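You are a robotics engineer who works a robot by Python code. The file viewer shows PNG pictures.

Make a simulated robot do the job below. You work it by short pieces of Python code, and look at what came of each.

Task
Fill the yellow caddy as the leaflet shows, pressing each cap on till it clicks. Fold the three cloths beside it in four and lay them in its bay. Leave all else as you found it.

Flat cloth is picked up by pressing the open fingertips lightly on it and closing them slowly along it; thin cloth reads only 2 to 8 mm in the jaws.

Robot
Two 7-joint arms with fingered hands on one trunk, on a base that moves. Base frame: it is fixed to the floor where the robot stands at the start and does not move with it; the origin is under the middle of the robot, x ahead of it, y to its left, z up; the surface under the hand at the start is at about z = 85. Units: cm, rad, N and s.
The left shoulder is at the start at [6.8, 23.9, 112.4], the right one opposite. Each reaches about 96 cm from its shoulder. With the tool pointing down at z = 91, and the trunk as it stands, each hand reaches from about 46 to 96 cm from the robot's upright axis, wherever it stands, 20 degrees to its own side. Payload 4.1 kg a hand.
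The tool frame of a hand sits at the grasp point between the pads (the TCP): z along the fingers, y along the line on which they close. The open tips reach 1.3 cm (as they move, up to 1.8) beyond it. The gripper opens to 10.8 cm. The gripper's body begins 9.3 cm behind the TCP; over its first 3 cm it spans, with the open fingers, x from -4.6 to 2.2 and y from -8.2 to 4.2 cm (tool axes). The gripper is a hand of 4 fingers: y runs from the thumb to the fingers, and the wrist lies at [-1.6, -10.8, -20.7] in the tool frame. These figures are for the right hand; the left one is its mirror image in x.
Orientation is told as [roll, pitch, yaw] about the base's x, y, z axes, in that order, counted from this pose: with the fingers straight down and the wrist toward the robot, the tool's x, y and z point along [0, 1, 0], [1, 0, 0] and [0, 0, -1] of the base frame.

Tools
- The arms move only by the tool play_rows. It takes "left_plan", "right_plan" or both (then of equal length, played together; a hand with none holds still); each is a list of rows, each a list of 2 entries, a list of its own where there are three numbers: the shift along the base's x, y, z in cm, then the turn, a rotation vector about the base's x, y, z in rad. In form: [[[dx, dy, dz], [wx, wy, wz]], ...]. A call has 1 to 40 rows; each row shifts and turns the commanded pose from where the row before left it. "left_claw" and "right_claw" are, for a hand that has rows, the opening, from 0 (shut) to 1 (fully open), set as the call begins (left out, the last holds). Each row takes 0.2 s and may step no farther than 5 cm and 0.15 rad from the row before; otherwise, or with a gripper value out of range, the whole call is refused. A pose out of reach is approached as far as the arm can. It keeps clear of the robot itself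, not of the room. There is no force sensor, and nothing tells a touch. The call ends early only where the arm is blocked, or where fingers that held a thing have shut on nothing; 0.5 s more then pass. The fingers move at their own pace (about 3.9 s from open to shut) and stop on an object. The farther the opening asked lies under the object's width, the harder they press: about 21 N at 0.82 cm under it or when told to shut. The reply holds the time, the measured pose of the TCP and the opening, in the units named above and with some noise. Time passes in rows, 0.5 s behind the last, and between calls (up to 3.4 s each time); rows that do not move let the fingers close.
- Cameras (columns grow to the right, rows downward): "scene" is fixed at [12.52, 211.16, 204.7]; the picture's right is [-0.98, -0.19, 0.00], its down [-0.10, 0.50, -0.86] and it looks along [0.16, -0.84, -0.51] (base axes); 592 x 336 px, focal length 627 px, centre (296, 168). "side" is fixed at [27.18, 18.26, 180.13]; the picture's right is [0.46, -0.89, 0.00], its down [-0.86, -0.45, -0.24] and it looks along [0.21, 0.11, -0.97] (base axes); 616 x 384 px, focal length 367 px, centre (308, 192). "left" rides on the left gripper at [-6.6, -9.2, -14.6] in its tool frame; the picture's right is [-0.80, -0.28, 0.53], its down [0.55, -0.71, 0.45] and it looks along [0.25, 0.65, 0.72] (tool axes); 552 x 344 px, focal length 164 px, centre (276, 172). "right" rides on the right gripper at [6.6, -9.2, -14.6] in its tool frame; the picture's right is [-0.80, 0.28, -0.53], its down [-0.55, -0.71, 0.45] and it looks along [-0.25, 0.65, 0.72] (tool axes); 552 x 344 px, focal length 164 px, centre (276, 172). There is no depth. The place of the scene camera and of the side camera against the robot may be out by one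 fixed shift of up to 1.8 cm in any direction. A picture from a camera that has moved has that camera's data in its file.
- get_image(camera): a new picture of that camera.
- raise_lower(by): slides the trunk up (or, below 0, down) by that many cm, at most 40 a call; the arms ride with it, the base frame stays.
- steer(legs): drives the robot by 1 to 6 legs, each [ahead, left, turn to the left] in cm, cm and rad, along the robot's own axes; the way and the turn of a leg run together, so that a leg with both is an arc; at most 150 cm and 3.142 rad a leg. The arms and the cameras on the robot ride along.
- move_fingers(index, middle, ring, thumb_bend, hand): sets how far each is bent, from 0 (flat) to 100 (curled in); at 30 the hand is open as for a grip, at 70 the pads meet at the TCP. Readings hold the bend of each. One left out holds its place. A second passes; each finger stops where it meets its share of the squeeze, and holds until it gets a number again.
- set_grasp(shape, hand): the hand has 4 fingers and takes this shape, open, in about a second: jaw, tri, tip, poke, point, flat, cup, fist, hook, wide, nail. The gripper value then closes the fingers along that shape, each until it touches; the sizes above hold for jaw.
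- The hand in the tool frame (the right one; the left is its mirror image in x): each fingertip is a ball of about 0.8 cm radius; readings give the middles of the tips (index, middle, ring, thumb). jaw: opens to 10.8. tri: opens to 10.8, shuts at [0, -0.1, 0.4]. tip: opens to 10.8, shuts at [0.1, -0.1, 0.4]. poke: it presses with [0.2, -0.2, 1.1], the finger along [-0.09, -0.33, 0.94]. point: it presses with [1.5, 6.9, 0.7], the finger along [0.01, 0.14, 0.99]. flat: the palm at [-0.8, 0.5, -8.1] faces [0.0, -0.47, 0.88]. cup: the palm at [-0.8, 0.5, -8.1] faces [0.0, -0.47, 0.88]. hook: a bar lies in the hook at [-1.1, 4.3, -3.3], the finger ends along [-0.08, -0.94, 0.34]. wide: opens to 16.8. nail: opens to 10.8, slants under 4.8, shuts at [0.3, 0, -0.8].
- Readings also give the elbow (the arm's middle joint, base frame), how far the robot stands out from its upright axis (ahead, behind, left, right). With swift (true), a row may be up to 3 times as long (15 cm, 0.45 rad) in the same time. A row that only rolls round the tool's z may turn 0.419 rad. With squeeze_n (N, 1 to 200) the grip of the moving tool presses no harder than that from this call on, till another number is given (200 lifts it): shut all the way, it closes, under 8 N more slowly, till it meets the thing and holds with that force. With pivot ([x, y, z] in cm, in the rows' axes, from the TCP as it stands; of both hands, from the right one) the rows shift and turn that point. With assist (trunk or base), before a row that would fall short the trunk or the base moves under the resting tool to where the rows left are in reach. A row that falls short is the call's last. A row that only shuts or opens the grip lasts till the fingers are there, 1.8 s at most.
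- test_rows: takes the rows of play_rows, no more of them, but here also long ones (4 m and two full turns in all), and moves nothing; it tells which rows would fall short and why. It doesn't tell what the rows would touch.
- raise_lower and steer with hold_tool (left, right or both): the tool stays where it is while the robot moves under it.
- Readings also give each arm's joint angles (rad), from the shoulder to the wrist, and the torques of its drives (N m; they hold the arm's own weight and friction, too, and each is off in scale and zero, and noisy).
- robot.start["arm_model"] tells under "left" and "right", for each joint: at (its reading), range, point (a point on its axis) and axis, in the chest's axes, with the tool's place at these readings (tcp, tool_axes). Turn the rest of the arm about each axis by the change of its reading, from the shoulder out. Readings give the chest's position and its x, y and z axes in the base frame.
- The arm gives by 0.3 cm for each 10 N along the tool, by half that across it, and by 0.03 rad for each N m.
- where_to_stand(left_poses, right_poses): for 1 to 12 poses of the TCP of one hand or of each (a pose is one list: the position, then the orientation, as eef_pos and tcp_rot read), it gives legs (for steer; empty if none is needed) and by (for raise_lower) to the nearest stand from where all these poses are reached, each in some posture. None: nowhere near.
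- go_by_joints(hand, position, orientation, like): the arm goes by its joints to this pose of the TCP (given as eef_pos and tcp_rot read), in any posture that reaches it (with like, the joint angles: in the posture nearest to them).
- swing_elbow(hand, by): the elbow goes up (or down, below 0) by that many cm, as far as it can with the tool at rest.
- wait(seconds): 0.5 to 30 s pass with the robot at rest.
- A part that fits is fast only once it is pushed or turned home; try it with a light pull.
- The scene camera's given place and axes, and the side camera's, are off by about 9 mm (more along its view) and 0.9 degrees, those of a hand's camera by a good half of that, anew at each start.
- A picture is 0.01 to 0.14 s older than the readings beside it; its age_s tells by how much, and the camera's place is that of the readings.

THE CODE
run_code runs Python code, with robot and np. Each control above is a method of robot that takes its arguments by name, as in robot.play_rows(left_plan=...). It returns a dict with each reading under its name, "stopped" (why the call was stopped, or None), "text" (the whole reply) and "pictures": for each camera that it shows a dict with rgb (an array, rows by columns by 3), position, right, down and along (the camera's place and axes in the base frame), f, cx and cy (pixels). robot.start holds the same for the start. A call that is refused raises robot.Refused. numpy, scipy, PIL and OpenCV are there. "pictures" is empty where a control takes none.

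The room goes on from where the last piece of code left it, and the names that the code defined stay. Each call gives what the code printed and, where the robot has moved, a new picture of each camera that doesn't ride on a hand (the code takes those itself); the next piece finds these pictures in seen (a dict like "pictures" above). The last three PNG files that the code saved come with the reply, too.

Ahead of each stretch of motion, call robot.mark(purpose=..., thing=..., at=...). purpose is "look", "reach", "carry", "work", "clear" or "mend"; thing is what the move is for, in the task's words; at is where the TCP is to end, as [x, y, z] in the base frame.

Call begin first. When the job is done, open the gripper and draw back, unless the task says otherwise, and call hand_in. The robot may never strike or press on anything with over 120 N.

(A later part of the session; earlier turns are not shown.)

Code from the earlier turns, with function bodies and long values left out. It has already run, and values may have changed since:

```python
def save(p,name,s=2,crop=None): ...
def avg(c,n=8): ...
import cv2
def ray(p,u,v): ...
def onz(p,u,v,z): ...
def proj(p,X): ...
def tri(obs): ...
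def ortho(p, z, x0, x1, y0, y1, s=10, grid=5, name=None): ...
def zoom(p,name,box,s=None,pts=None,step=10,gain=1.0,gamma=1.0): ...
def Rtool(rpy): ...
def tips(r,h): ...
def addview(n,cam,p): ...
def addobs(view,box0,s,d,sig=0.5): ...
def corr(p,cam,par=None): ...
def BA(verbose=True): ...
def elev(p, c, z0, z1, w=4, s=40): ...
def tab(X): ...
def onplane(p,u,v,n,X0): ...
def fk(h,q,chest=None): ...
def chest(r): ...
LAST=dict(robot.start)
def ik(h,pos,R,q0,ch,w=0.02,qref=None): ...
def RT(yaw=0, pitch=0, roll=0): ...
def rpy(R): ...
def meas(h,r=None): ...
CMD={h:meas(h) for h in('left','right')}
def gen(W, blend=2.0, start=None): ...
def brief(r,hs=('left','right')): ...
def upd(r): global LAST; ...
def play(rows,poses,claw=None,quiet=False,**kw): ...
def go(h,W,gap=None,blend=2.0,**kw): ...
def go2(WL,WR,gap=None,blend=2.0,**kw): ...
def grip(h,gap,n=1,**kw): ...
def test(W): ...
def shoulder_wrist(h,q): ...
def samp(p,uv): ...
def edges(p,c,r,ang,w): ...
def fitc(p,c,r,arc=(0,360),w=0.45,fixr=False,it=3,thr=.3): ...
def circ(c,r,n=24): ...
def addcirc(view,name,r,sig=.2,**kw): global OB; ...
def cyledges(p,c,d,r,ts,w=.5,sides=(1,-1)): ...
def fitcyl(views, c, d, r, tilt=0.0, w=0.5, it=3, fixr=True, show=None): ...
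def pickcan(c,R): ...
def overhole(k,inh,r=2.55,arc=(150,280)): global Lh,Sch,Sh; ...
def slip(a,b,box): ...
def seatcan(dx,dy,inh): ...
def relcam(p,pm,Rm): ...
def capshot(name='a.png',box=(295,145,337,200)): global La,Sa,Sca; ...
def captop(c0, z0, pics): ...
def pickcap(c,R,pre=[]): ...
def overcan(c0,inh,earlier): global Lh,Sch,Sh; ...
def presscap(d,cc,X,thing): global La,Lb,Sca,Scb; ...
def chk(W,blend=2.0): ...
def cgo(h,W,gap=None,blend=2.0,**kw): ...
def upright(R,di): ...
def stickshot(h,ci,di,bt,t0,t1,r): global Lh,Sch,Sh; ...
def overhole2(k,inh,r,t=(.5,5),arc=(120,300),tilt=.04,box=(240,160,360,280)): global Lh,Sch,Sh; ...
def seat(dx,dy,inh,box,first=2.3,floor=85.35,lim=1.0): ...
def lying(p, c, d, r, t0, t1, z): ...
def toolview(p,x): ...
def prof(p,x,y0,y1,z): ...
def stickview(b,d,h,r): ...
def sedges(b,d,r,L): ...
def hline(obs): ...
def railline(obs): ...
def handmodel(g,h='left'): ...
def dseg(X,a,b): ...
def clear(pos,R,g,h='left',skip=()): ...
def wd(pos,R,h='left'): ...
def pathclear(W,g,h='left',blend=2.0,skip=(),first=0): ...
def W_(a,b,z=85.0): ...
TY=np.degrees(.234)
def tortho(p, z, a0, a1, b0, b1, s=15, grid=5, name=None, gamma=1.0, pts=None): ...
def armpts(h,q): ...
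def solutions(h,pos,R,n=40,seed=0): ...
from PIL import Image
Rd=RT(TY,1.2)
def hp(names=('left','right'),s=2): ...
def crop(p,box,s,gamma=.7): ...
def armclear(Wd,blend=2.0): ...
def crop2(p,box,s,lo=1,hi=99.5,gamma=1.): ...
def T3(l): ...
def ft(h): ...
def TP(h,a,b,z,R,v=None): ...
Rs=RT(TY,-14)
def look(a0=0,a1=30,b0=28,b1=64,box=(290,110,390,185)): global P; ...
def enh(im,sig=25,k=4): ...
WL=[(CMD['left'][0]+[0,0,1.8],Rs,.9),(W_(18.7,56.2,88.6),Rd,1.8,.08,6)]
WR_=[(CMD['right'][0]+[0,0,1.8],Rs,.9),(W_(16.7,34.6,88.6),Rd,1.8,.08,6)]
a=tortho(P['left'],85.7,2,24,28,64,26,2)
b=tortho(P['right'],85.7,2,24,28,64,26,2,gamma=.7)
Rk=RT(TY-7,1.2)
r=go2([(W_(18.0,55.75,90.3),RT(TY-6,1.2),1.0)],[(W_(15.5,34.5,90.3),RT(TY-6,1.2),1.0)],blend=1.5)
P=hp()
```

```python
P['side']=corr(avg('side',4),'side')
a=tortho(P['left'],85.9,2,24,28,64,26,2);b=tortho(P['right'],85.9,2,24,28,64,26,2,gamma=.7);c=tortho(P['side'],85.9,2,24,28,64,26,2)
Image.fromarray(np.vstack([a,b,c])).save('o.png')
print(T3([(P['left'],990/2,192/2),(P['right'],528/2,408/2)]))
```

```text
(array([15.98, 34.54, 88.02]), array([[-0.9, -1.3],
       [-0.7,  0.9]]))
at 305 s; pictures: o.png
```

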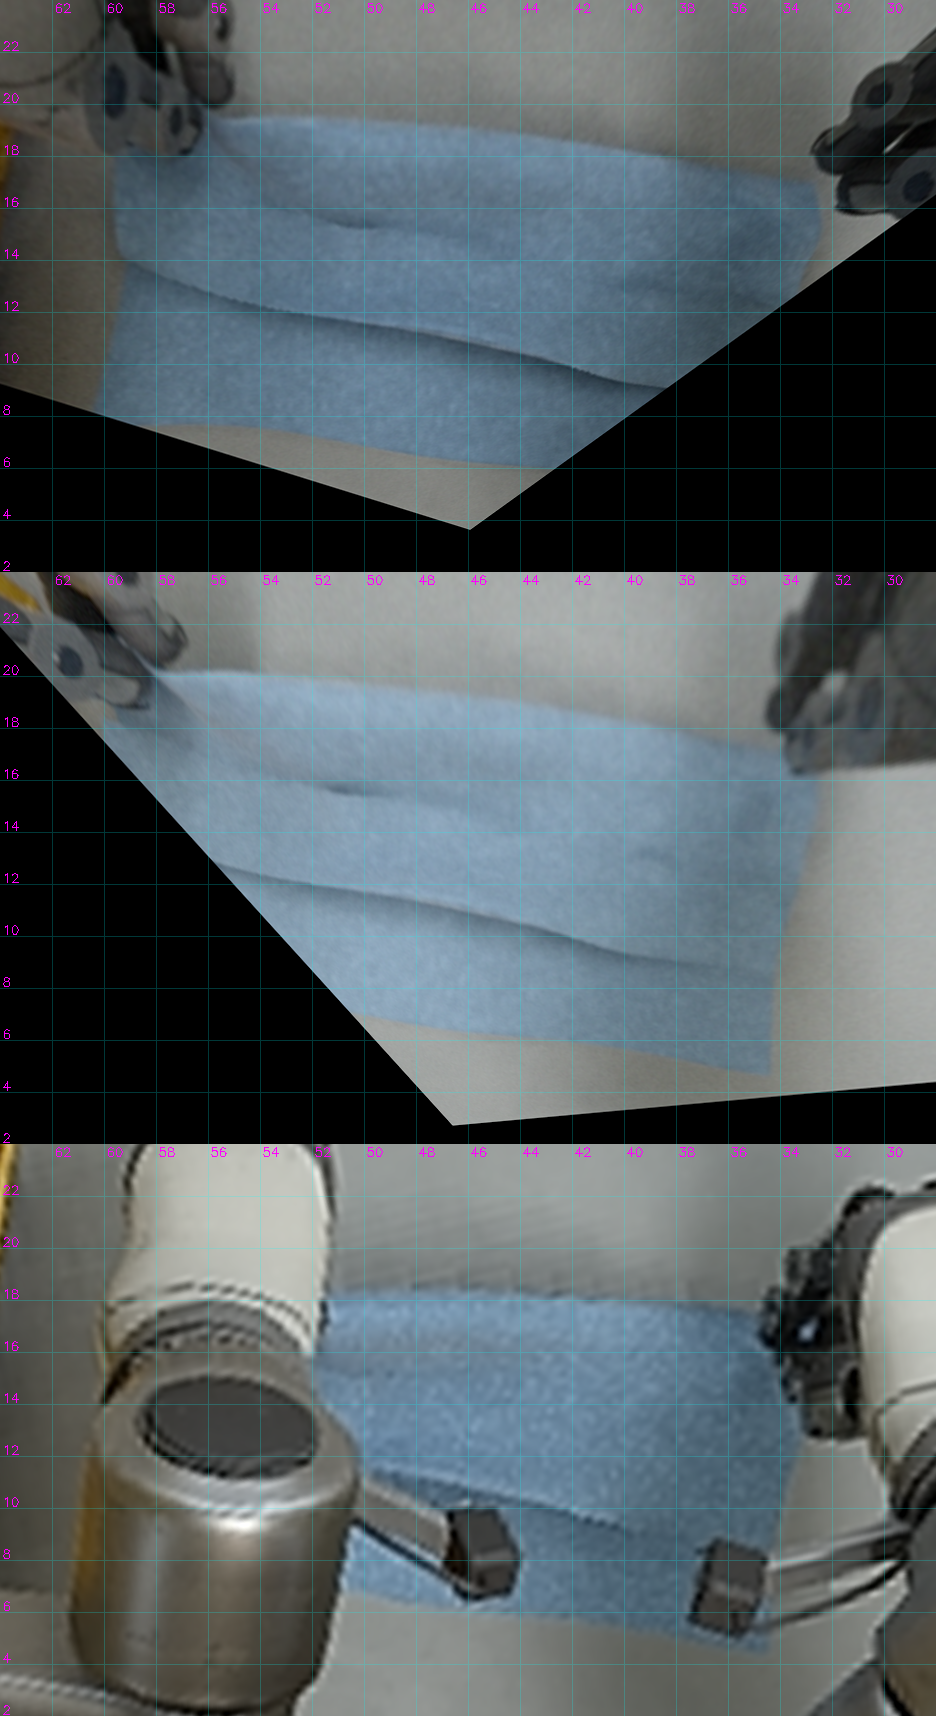

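```python
Rk2=RT(TY-7,3.2)
robot.mark(purpose='mend',thing='blue cloth',at=W_(15.85,35.7,86.1).round(1).tolist())
r=go('right',[(W_(15.85,35.7,89.6),Rk2,.9,.06,4),(W_(15.85,35.7,86.1),Rk2,.8)],gap=3.0,blend=1.5)
print(r['right_fingertips'],tab(tips(r,'right')).round(2)[[0,1,3]].tolist())
p0=corr(avg('left',3),'left')
r=grip('right',0,1,squeeze_n=7)
print(r['right_fingertips'],tab(tips(r,'right')).round(2)[[0,1,3]].tolist())
P=hp()
u,v=proj(P['left'],CMD['right'][0]).astype(int);u=min(u,507)
Image.fromarray(np.hstack([crop(p0,(u-45,v-35,u+45,v+35),7),crop(P['left'],(u-45,v-35,u+45,v+35),7)])).save('z.png')
```

```text
10 rows
right pos [45.78 -6.77 86.49] err [-0.02 -0.02  0.39] rot err [-0.06  0.5   0.18] gap 3.0 bend [59.0, 59.0, 95.0, 59.0] elbow [11.9, -34.9, 109.8]
[[1.01, 2.26, 0.37], [-0.85, 2.2, 0.41], [-2.73, -0.75, -5.96], [-0.06, -2.32, 0.23]] [[18.2, 36.42, 86.23], [17.93, 34.58, 86.18], [13.53, 35.9, 86.15]]
1 rows
right pos [45.84 -6.71 86.52] err [0.04 0.04 0.42] rot err [-0.03  0.28  0.18] gap 0.0 bend [70.0, 71.0, 98.0, 70.0] elbow [11.9, -34.8, 109.8]
[[0.95, 0.22, 0.45], [-0.97, 0.19, 0.44], [-2.68, -0.74, -6.5], [0.08, -0.97, 0.49]] [[16.25, 36.64, 86.08], [15.99, 34.74, 86.09], [14.97, 35.92, 85.98]]
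at 309 s; pictures: scene, side, left.png, right.png, z.png
```

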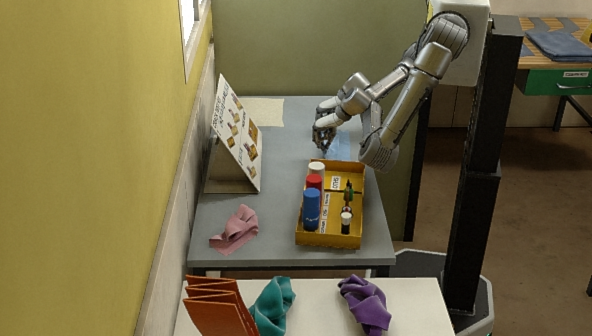

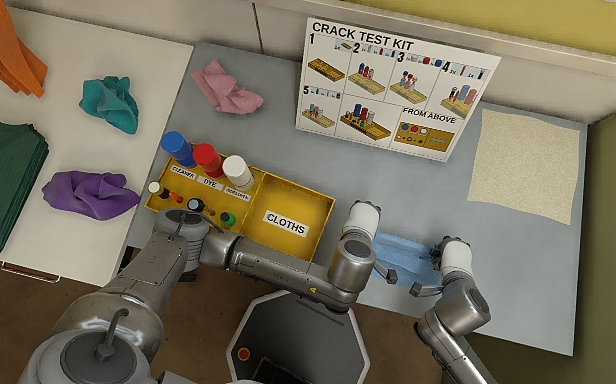

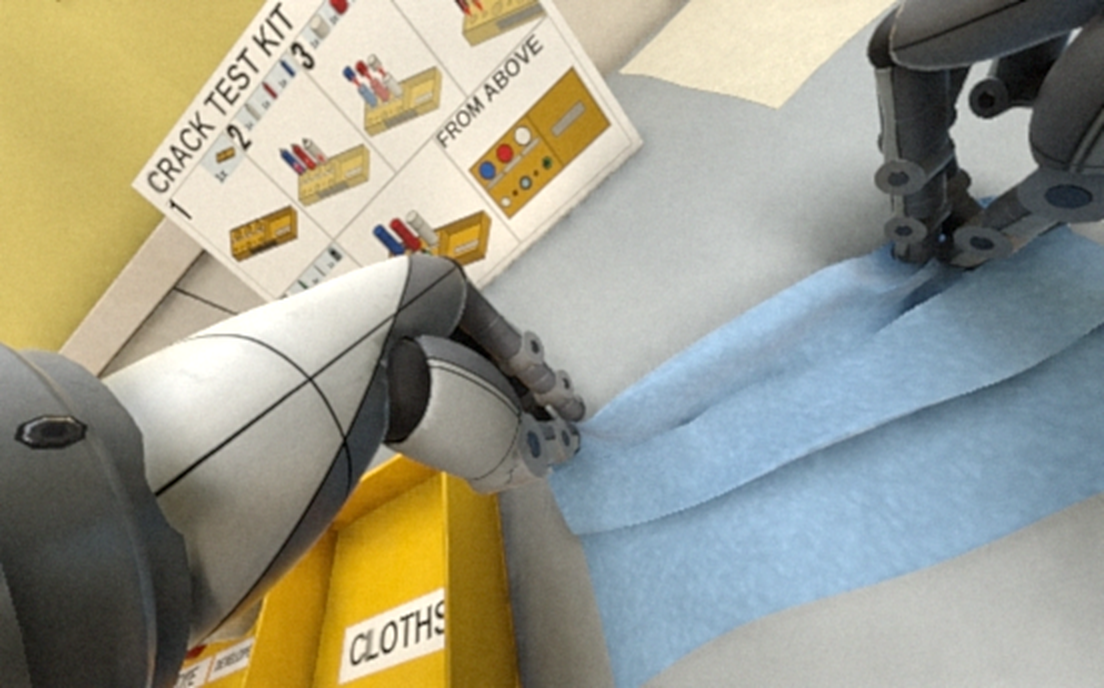

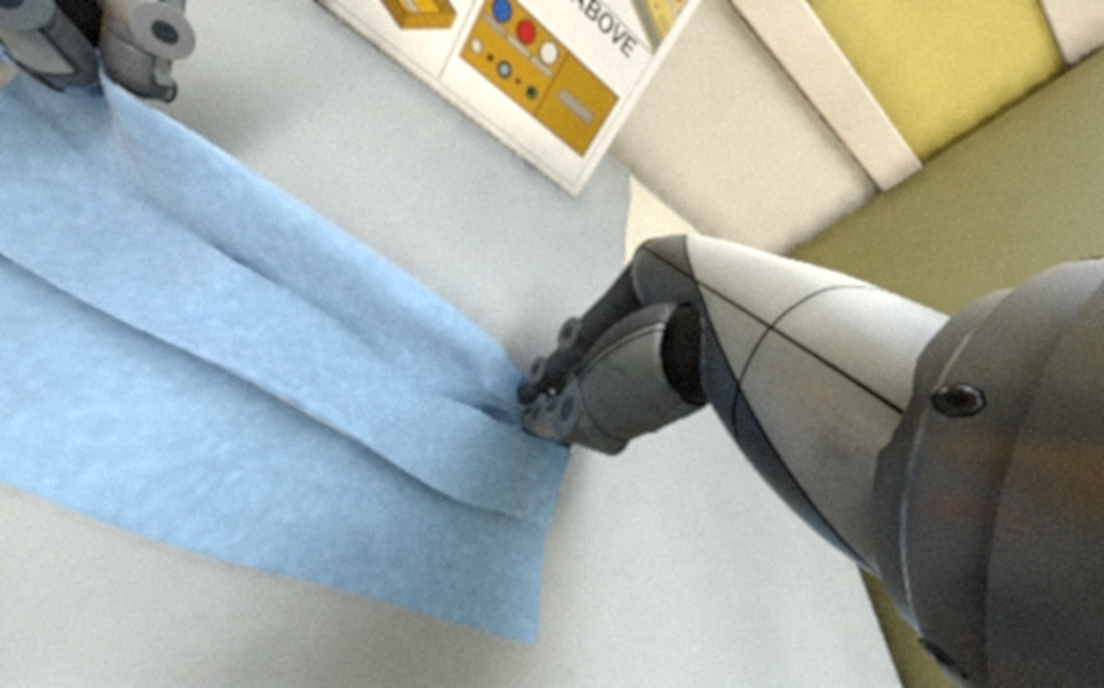

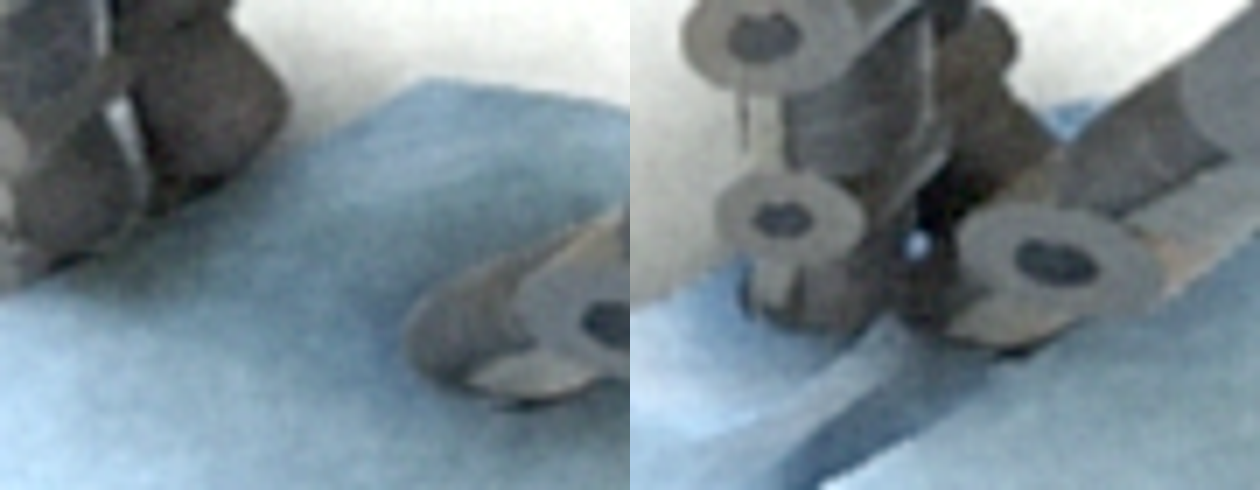

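```python
robot.mark(purpose='mend',thing='blue cloth',at=W_(17,56,101).round(1).tolist())
r=go2([(W_(17.9,55.8,90.6),RT(TY-5,1.2),1.0),(W_(17.5,56.0,93),RT(TY-4,1.2),1.2)],[(W_(15.8,35.5,90.3),RT(TY-5,1.2),1.2),(W_(15.9,35.6,93),RT(TY-4,1.2),1.2)],blend=1.5)
P=hp()
```

```text
8 rows
left pos [42.72 13.32 93.04] err [ 0.02 -0.06  0.04] rot err [ 0.16 -0.27 -0.01] gap 0.0 bend [70.0, 71.0, 100.0, 68.0] elbow [21.2, 45.0, 108.5]
right pos [45.88 -6.95 92.97] err [ 0.01 -0.12 -0.03] rot err [ 0.08  0.24 -0.01] gap 0.0 bend [70.0, 71.0, 100.0, 70.0] elbow [14.4, -37.2, 112.2]
at 312 s; pictures: scene, side, left.png, right.png
```

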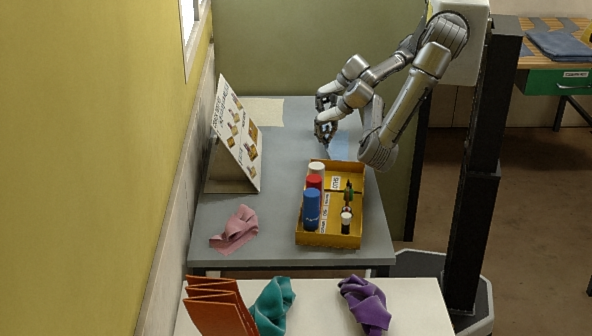

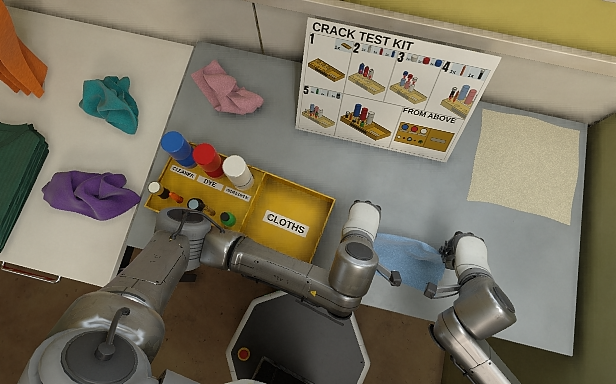

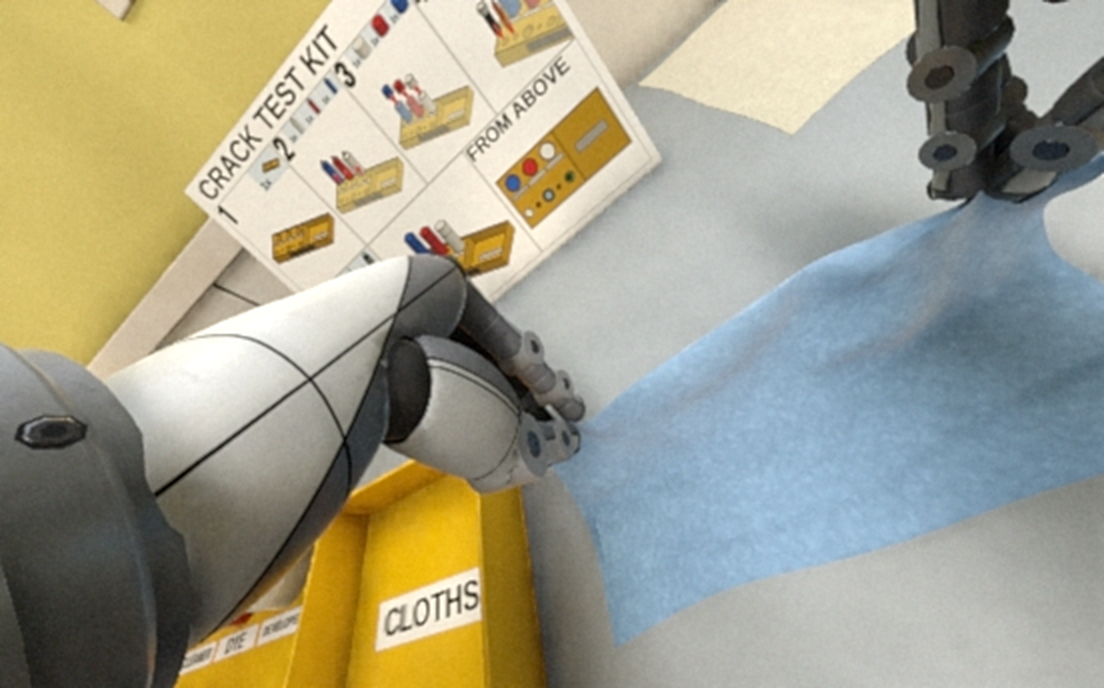

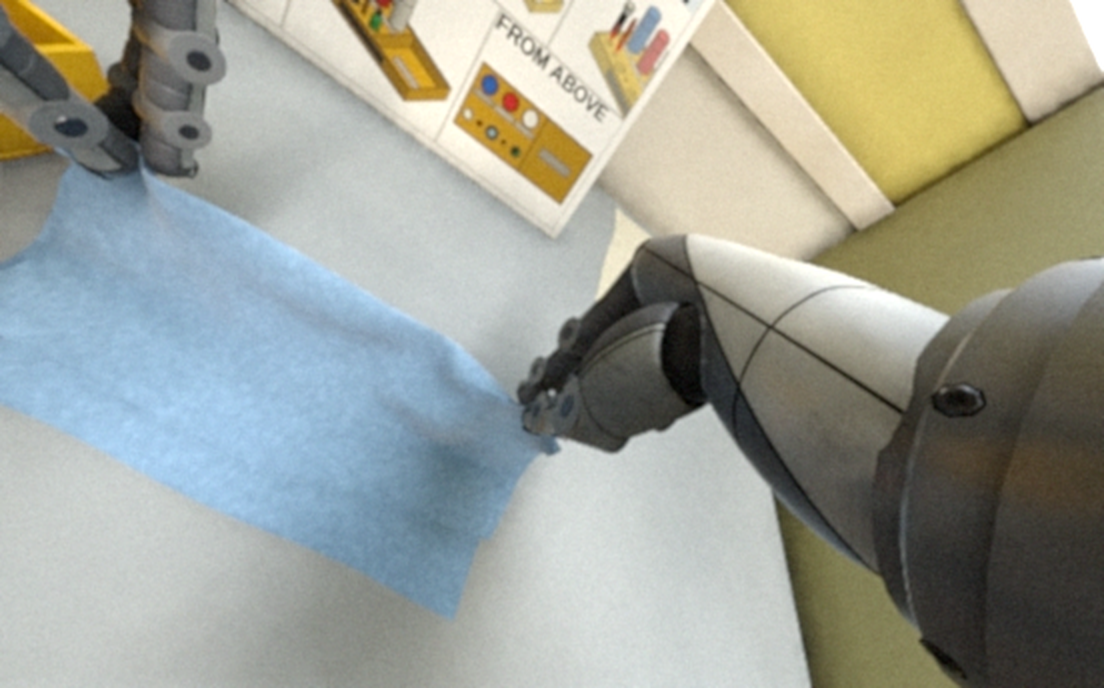

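```python
P={n:corr(avg(n,12),n) for n in('left','right','side','scene')}
a=tortho(P['left'],85.2,2,22,29,63,34,0);b=tortho(P['right'],85.2,2,22,29,63,34,0)
Image.fromarray(np.vstack([enh(a,k=7),enh(b,k=7)])).save('e.png')
a=tortho(P['left'],85.2,2,22,29,63,30,2);b=tortho(P['right'],85.2,2,22,29,63,30,2);c=tortho(P['side'],85.2,2,22,29,63,30,2)
Image.fromarray(np.vstack([a,b,c])).save('o.png')
Image.fromarray(crop(P['scene'],(290,110,390,185),9)).save('z.png')
```

```text
at 312 s; pictures: e.png, o.png, z.png
```

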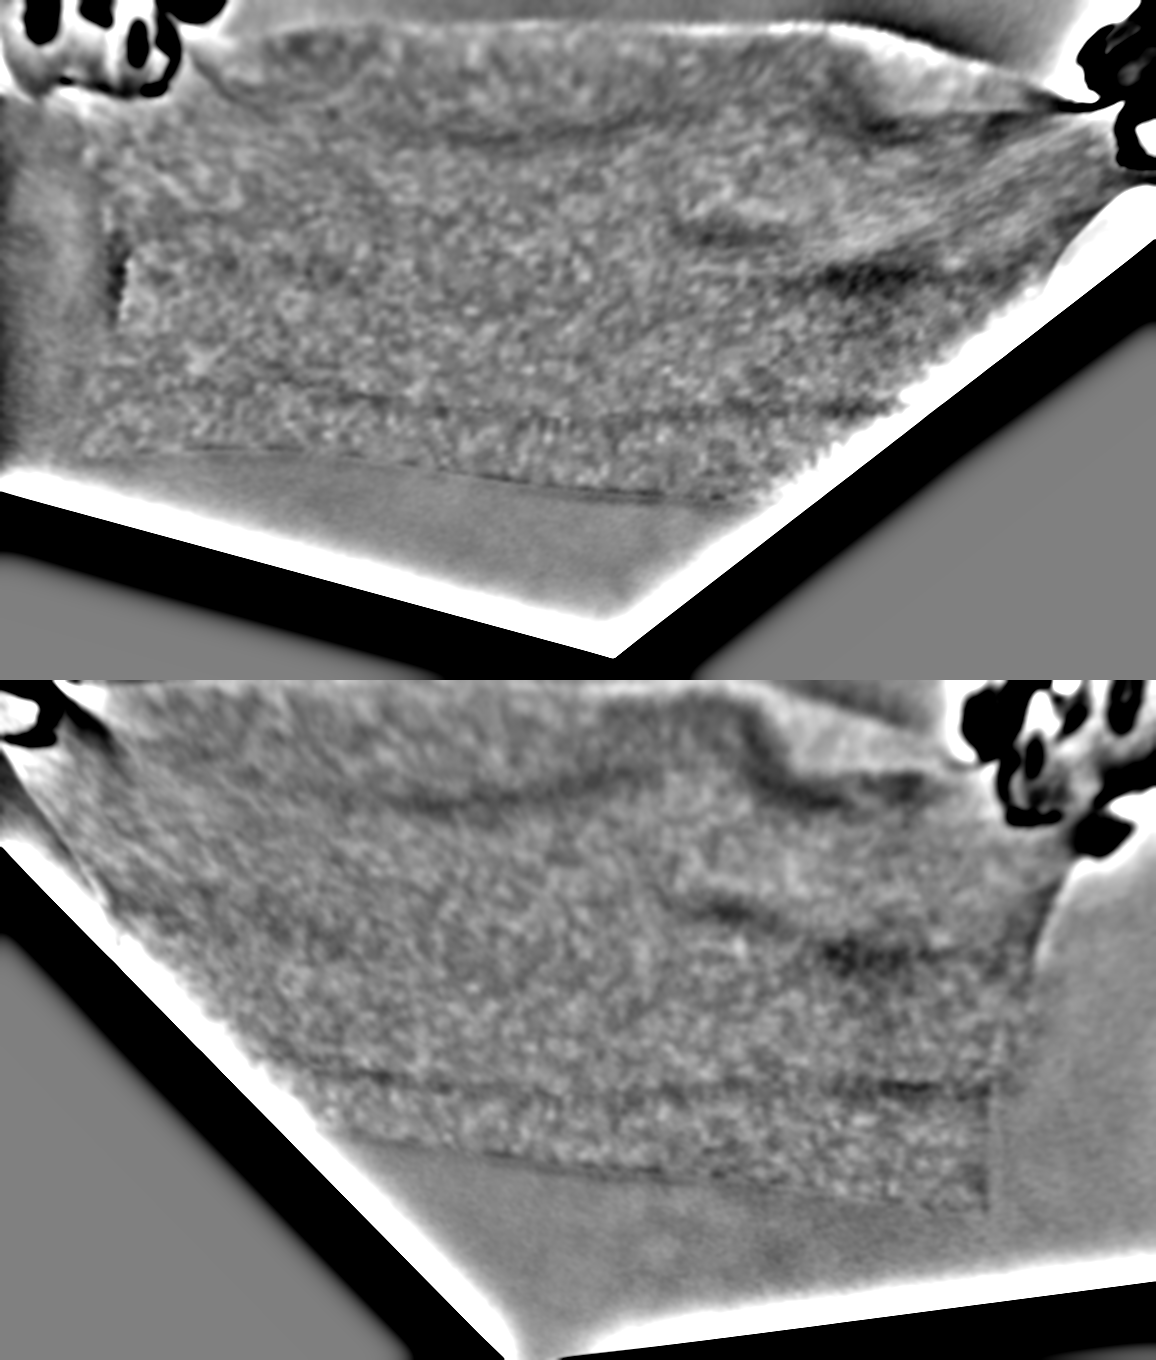

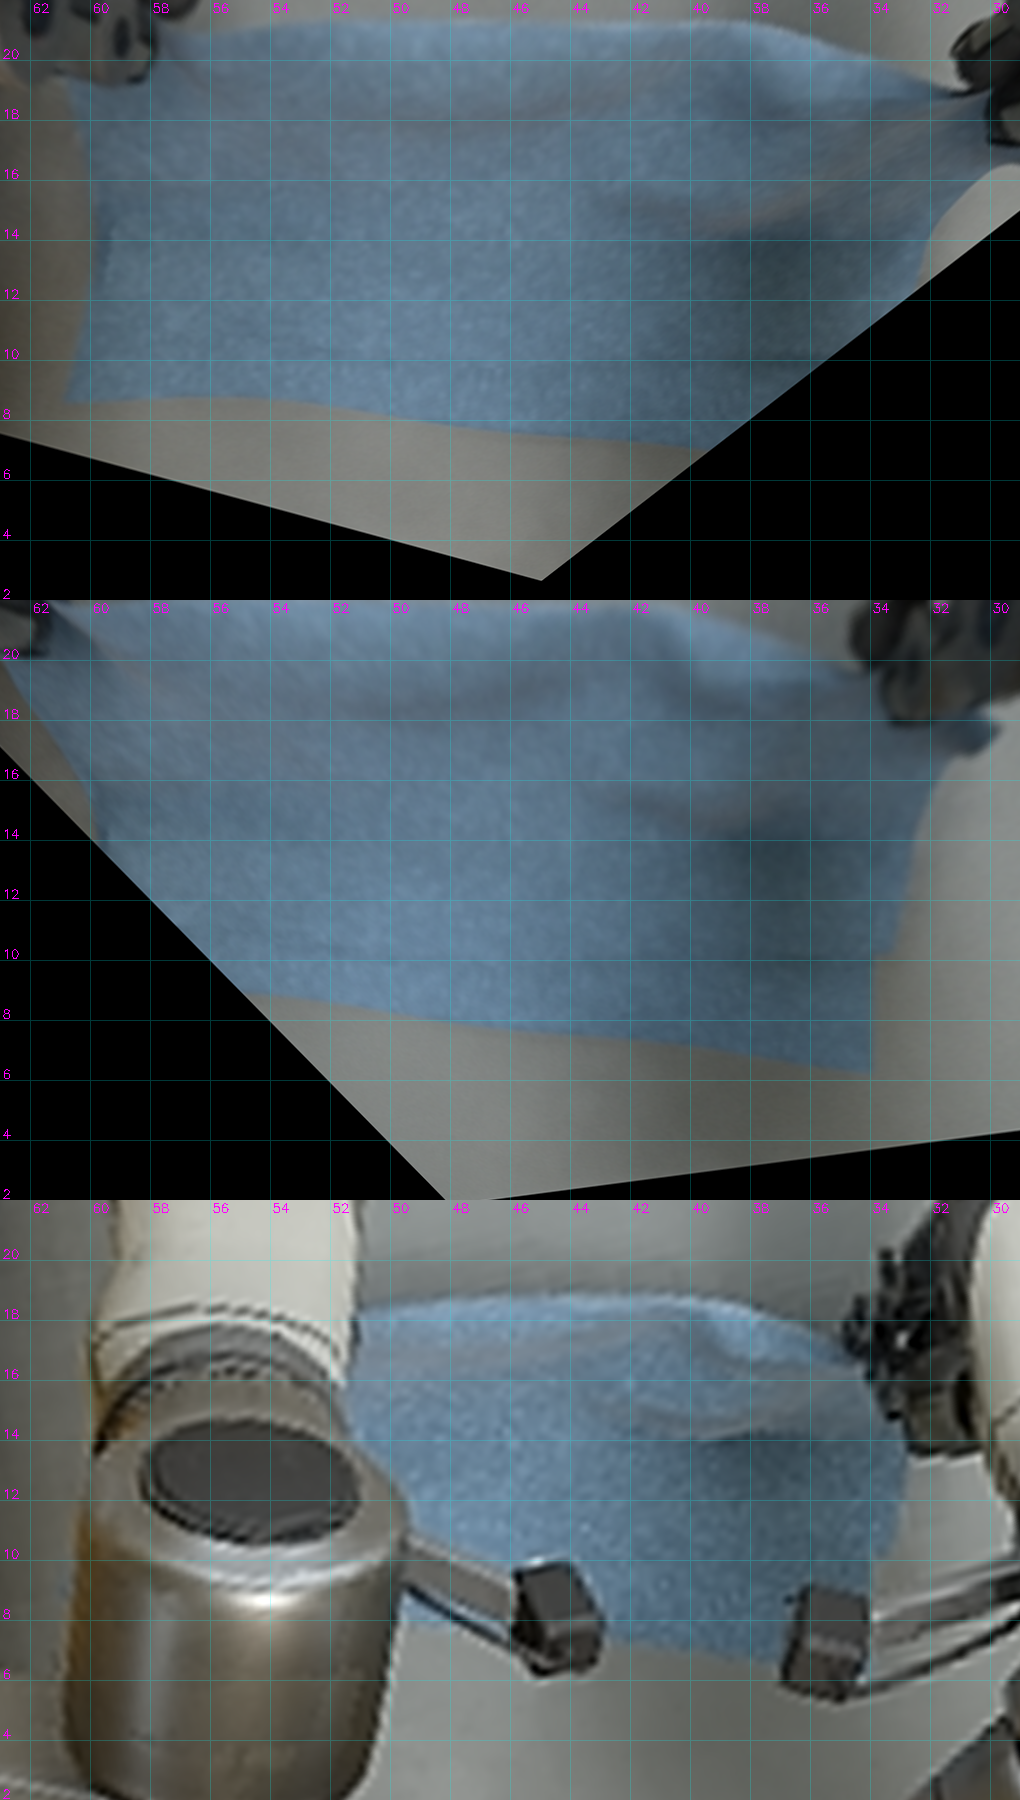

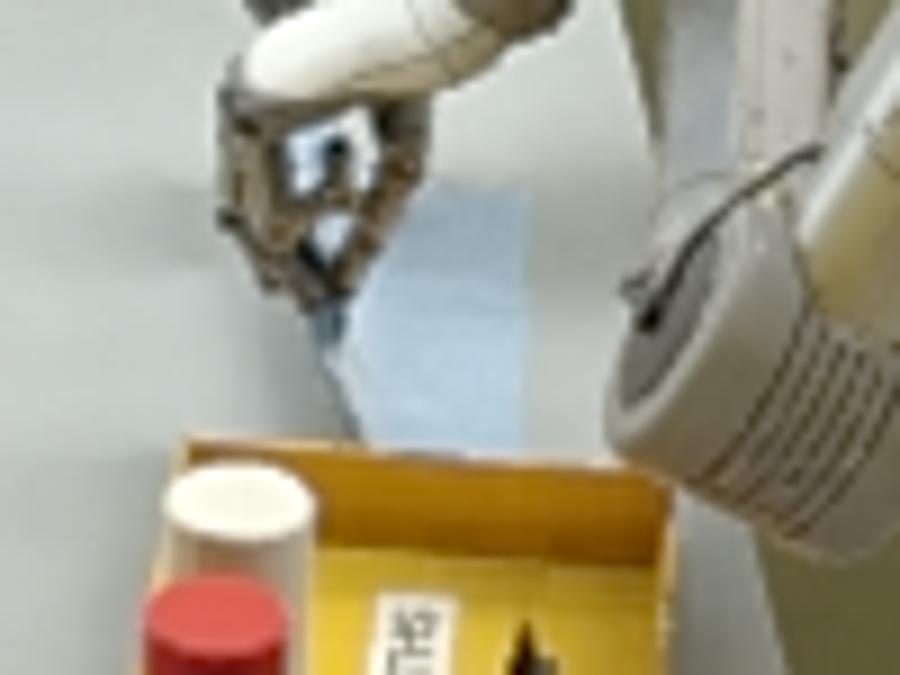

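```python
def camat(h,pos,R):
    p0,R0_=meas(h);c=dict(P[h]);M=R@R0_.T
    c['position']=pos+M@(np.array(P[h]['position'])-p0)
    for k in('right','down','along'): c[k]=M@np.array(P[h][k])
    return c
cB=camat('right',np.array([45.75,-8.02,90.34]),RT(TY-6,1.0))
cA=camat('right',np.array([45.84,-6.71,86.52]),RT(TY-7,2.9))
print('before: NR',tab(onz(cB,445/2,658/2,85.15)).round(2),'hem',tab(onz(cB,478/2,556/2,85.5)).round(2))
print('after : NR',tab(onz(cA,536/2,641/2,85.15)).round(2),'hem',tab(onz(cA,525/2,520/2,85.6)).round(2))
c1=camat('right',np.array([46.9,-7.73,88.58]),RT(TY,1.0));c2=camat('right',np.array([45.81,-7.97,86.47]),RT(TY-7,1.1))
print('1st try before hem',tab(onz(c1,472/2,608/2,85.5)).round(2),'after',tab(onz(c2,535/2,555/2,85.5)).round(2),'near edge after',tab(onz(c2,250/2,590/2,85.15)).round(2))
cl1=camat('left',np.array([43.76,13.26,86.35]),RT(TY-7,1.3))
print('left after pinch: hem',tab(onz(cl1,565/2,580/2,85.5)).round(2),'near edge',tab(onz(cl1,760/2,685/2,85.15)).round(2),tab(onz(cl1,1100/2,590/2,85.15)).round(2))
```

```text
before: NR [ 4.64 34.08 85.15] hem [ 8.57 34.02 85.5 ]
after : NR [ 6.43 33.48 85.15] hem [10.41 35.22 85.6 ]
1st try before hem [ 7.8  33.39 85.5 ] after [ 8.9  33.06 85.5 ] near edge after [ 6.   42.48 85.15]
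left after pinch: hem [12.37 58.7  85.5 ] near edge [ 7.21 53.67 85.15] [ 6.11 45.18 85.15]
at 312 s; pictures: none, as the robot has not moved
```

```python
WL=[(W_(17.8,56.2,97.4),RT(TY,-3),1.0)];WR_=[(W_(17.8,35.3,97.4),RT(TY,-3),1.0)]
armclear({'left':WL,'right':WR_},1.5);assert chk({'left':WL,'right':WR_},1.5)
robot.mark(purpose='mend',thing='blue cloth',at=WL[-1][0].round(1).tolist())
r=go2(WL,WR_,blend=1.5)
P=hp();P['scene']=corr(avg('scene',5),'scene')
a=tortho(P['left'],85.2,4,26,29,63,26,2);b=tortho(P['right'],85.2,4,26,29,63,26,2)
c=crop(P['scene'],(290,100,380,175),8);c=cv2.resize(c,(a.shape[1],int(c.shape[0]*a.shape[1]/c.shape[1])))
Image.fromarray(np.vstack([a,b,c])).save('o.png')
```

```text
left arm clearance (np.float64(4.8), 'hBrush', 7) ik err 0.00 end q [ 0.43  0.38 -1.19  2.1  -0.07 -1.86  1.52] elbow [  5.  90. 109.]
right arm clearance (np.float64(6.3), 'partition', 7) ik err 0.00 end q [ 0.35  0.75 -0.95  2.18  0.22 -1.34  0.99] elbow [-17.  11. 114.]
left 7 rows; wrist distance 42.3..44.3 max step 0.80 0.018
right 7 rows; wrist distance 41.8..42.3 max step 0.87 0.018
in reach
7 rows
left pos [43.   13.57 97.5 ] err [ 0.06 -0.08  0.1 ] rot err [-0.07 -0.21  0.01] gap 0.0 bend [70.0, 71.0, 100.0, 68.0] elbow [22.3, 43.4, 108.5]
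right pos [47.8  -6.72 97.42] err [ 0.01 -0.04  0.02] rot err [-0.13  0.07 -0.11] gap 0.0 bend [70.0, 71.0, 100.0, 70.0] elbow [18.9, -37.9, 114.6]
at 314 s; pictures: scene, side, left.png, right.png, o.png
```

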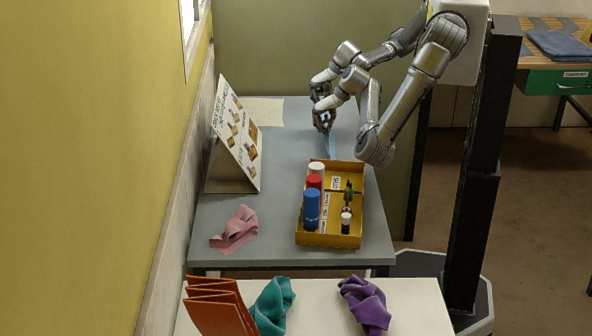

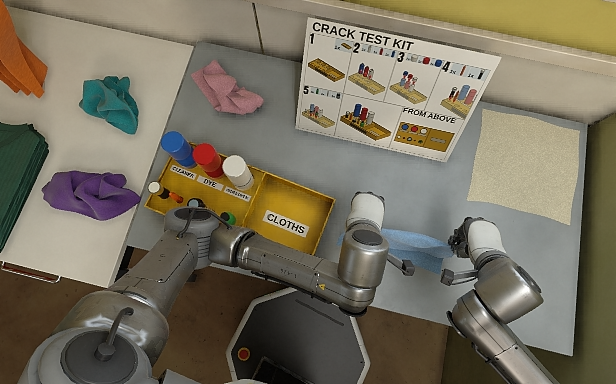

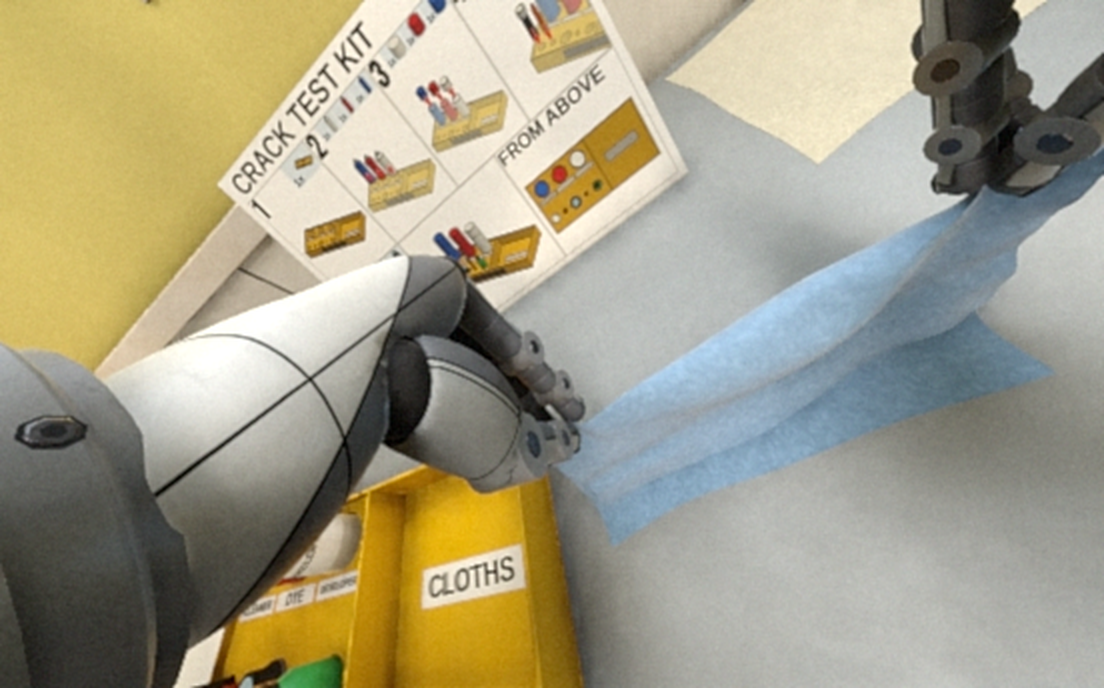

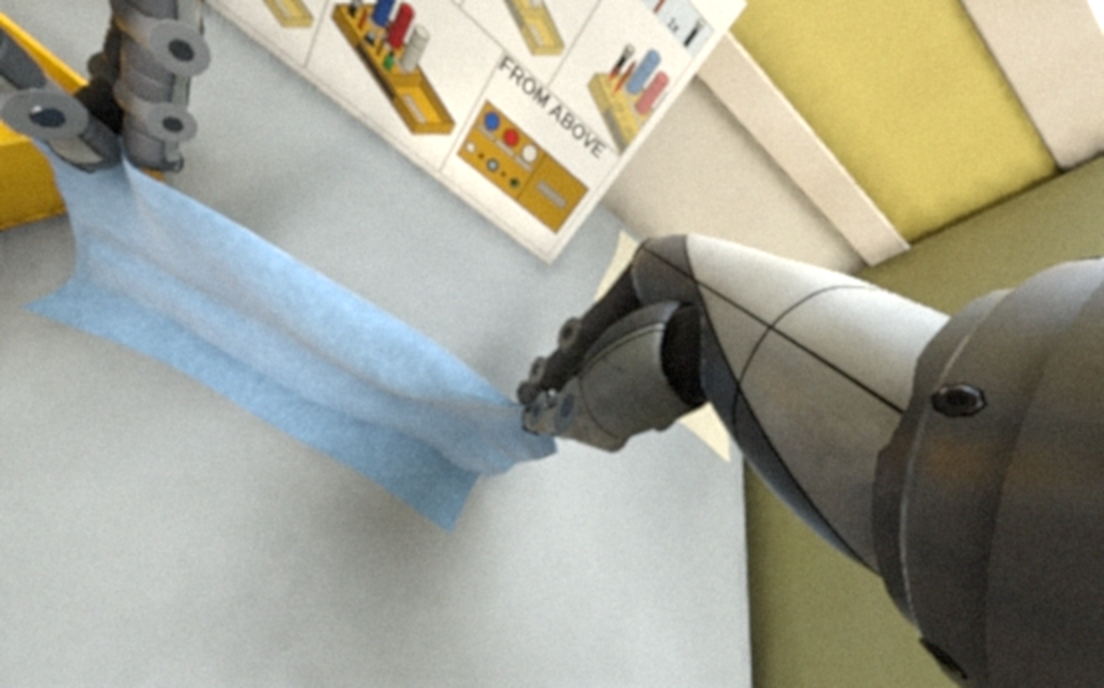

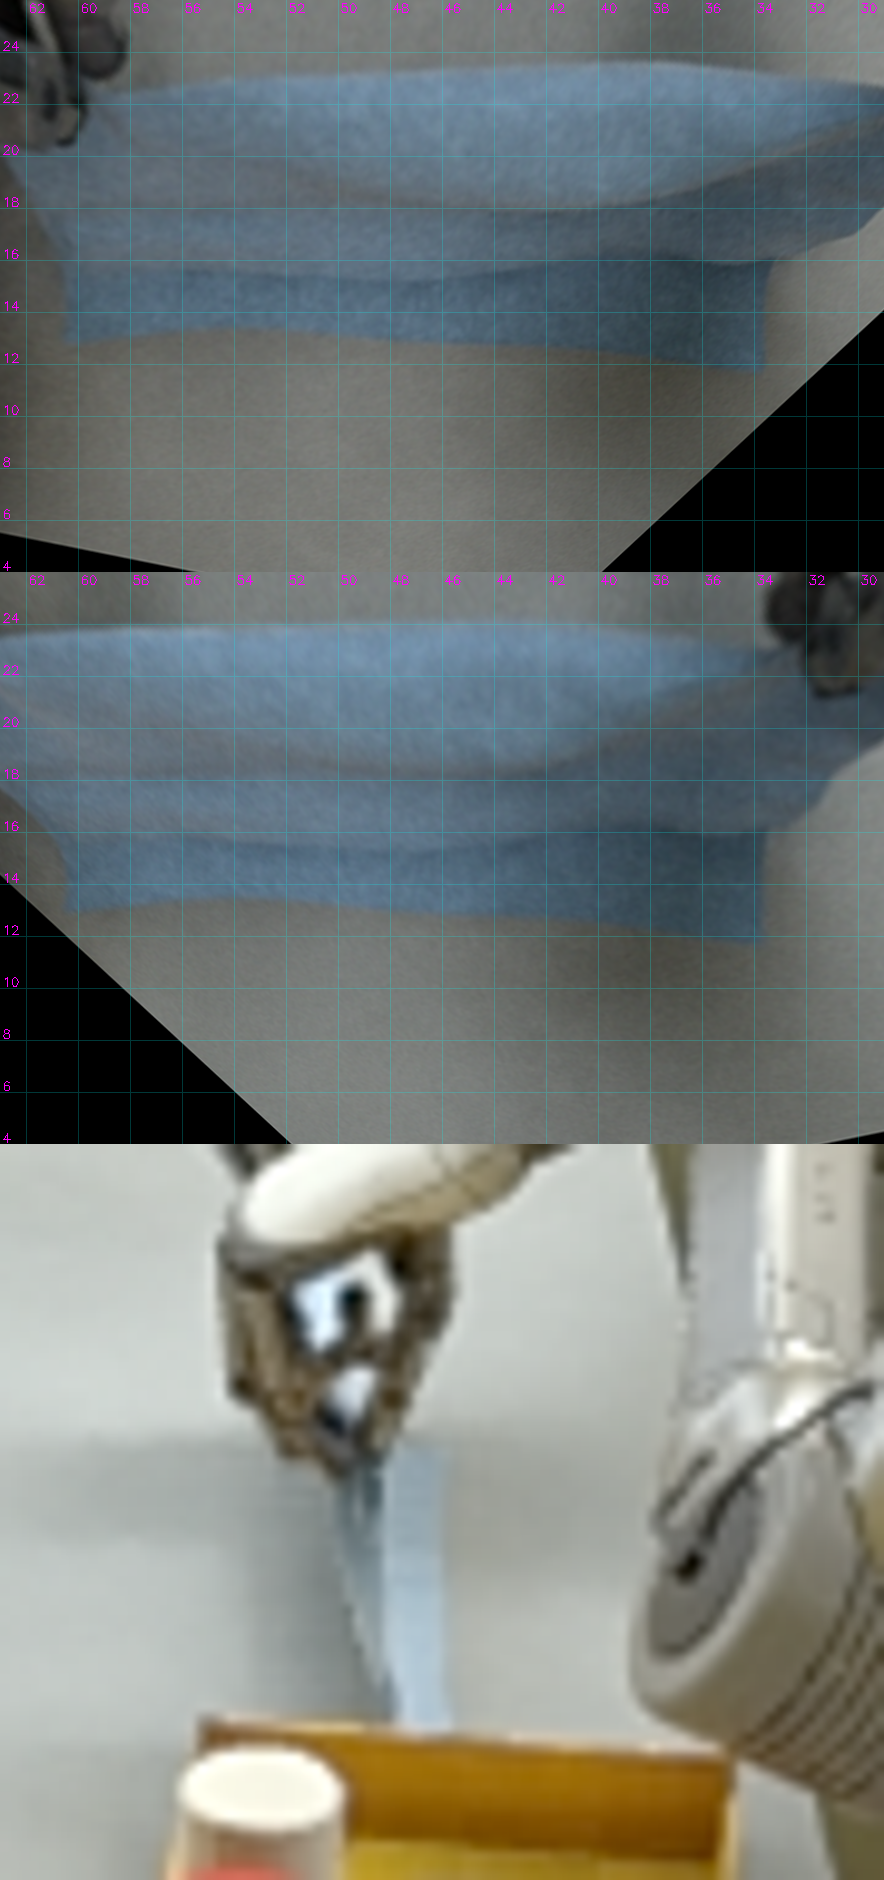

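```python
Rv=RT(TY,-3)
WL=[(W_(17.4,56.2,98.2),Rv,.6),(W_(14.3,56.2,98.2),Rv,.8)];WR_=[(W_(17.2,35.3,98.0),Rv,.6),(W_(12.8,35.3,97.9),Rv,.8)]
armclear({'left':WL,'right':WR_},1.5);assert chk({'left':WL,'right':WR_},1.5)
r=go2(WL,WR_,blend=1.5)
def two(a0=4,a1=26,b0=29,b1=63,z=85.2,box=(290,100,380,175)):
    global P
    P=hp();P['scene']=corr(avg('scene',5),'scene');P['side']=corr(avg('side',4),'side')
    a=tortho(P['left'],z,a0,a1,b0,b1,26,2);b=tortho(P['right'],z,a0,a1,b0,b1,26,2);s=tortho(P['side'],z,a0,a1,b0,b1,26,2)
    c=cv2.resize(crop(P['scene'],box,8),(a.shape[1],a.shape[0]))
    Image.fromarray(np.vstack([np.hstack([a,s]),np.hstack([b,c])])).save('o.png')
two()
```

```text
left arm clearance (np.float64(4.8), 'hBrush', 0) ik err 0.00 end q [ 0.39  0.35 -1.23  2.16 -0.13 -1.94  1.52] elbow [  3.  89. 108.]
right arm clearance (np.float64(5.4), 'partition', 9) ik err 0.00 end q [ 0.25  0.81 -0.96  2.31  0.15 -1.37  1.01] elbow [-21.  11. 114.]
left 9 rows; wrist distance 40.0..42.3 max step 0.53 0.000
right 9 rows; wrist distance 37.5..41.8 max step 0.75 0.000
in reach
9 rows
left pos [39.57 12.77 98.24] err [ 0.03 -0.06  0.04] rot err [ 0.04 -0.19 -0.  ] gap 0.0 bend [70.0, 71.0, 100.0, 68.0] elbow [21.1, 42.7, 107.8]
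right pos [42.98 -7.92 97.84] err [ 0.05 -0.08 -0.06] rot err [-0.13  0.07 -0.11] gap 0.0 bend [70.0, 71.0, 100.0, 70.0] elbow [15.4, -39.81, 114.8]
at 318 s; pictures: scene, side, left.png, right.png, o.png
```

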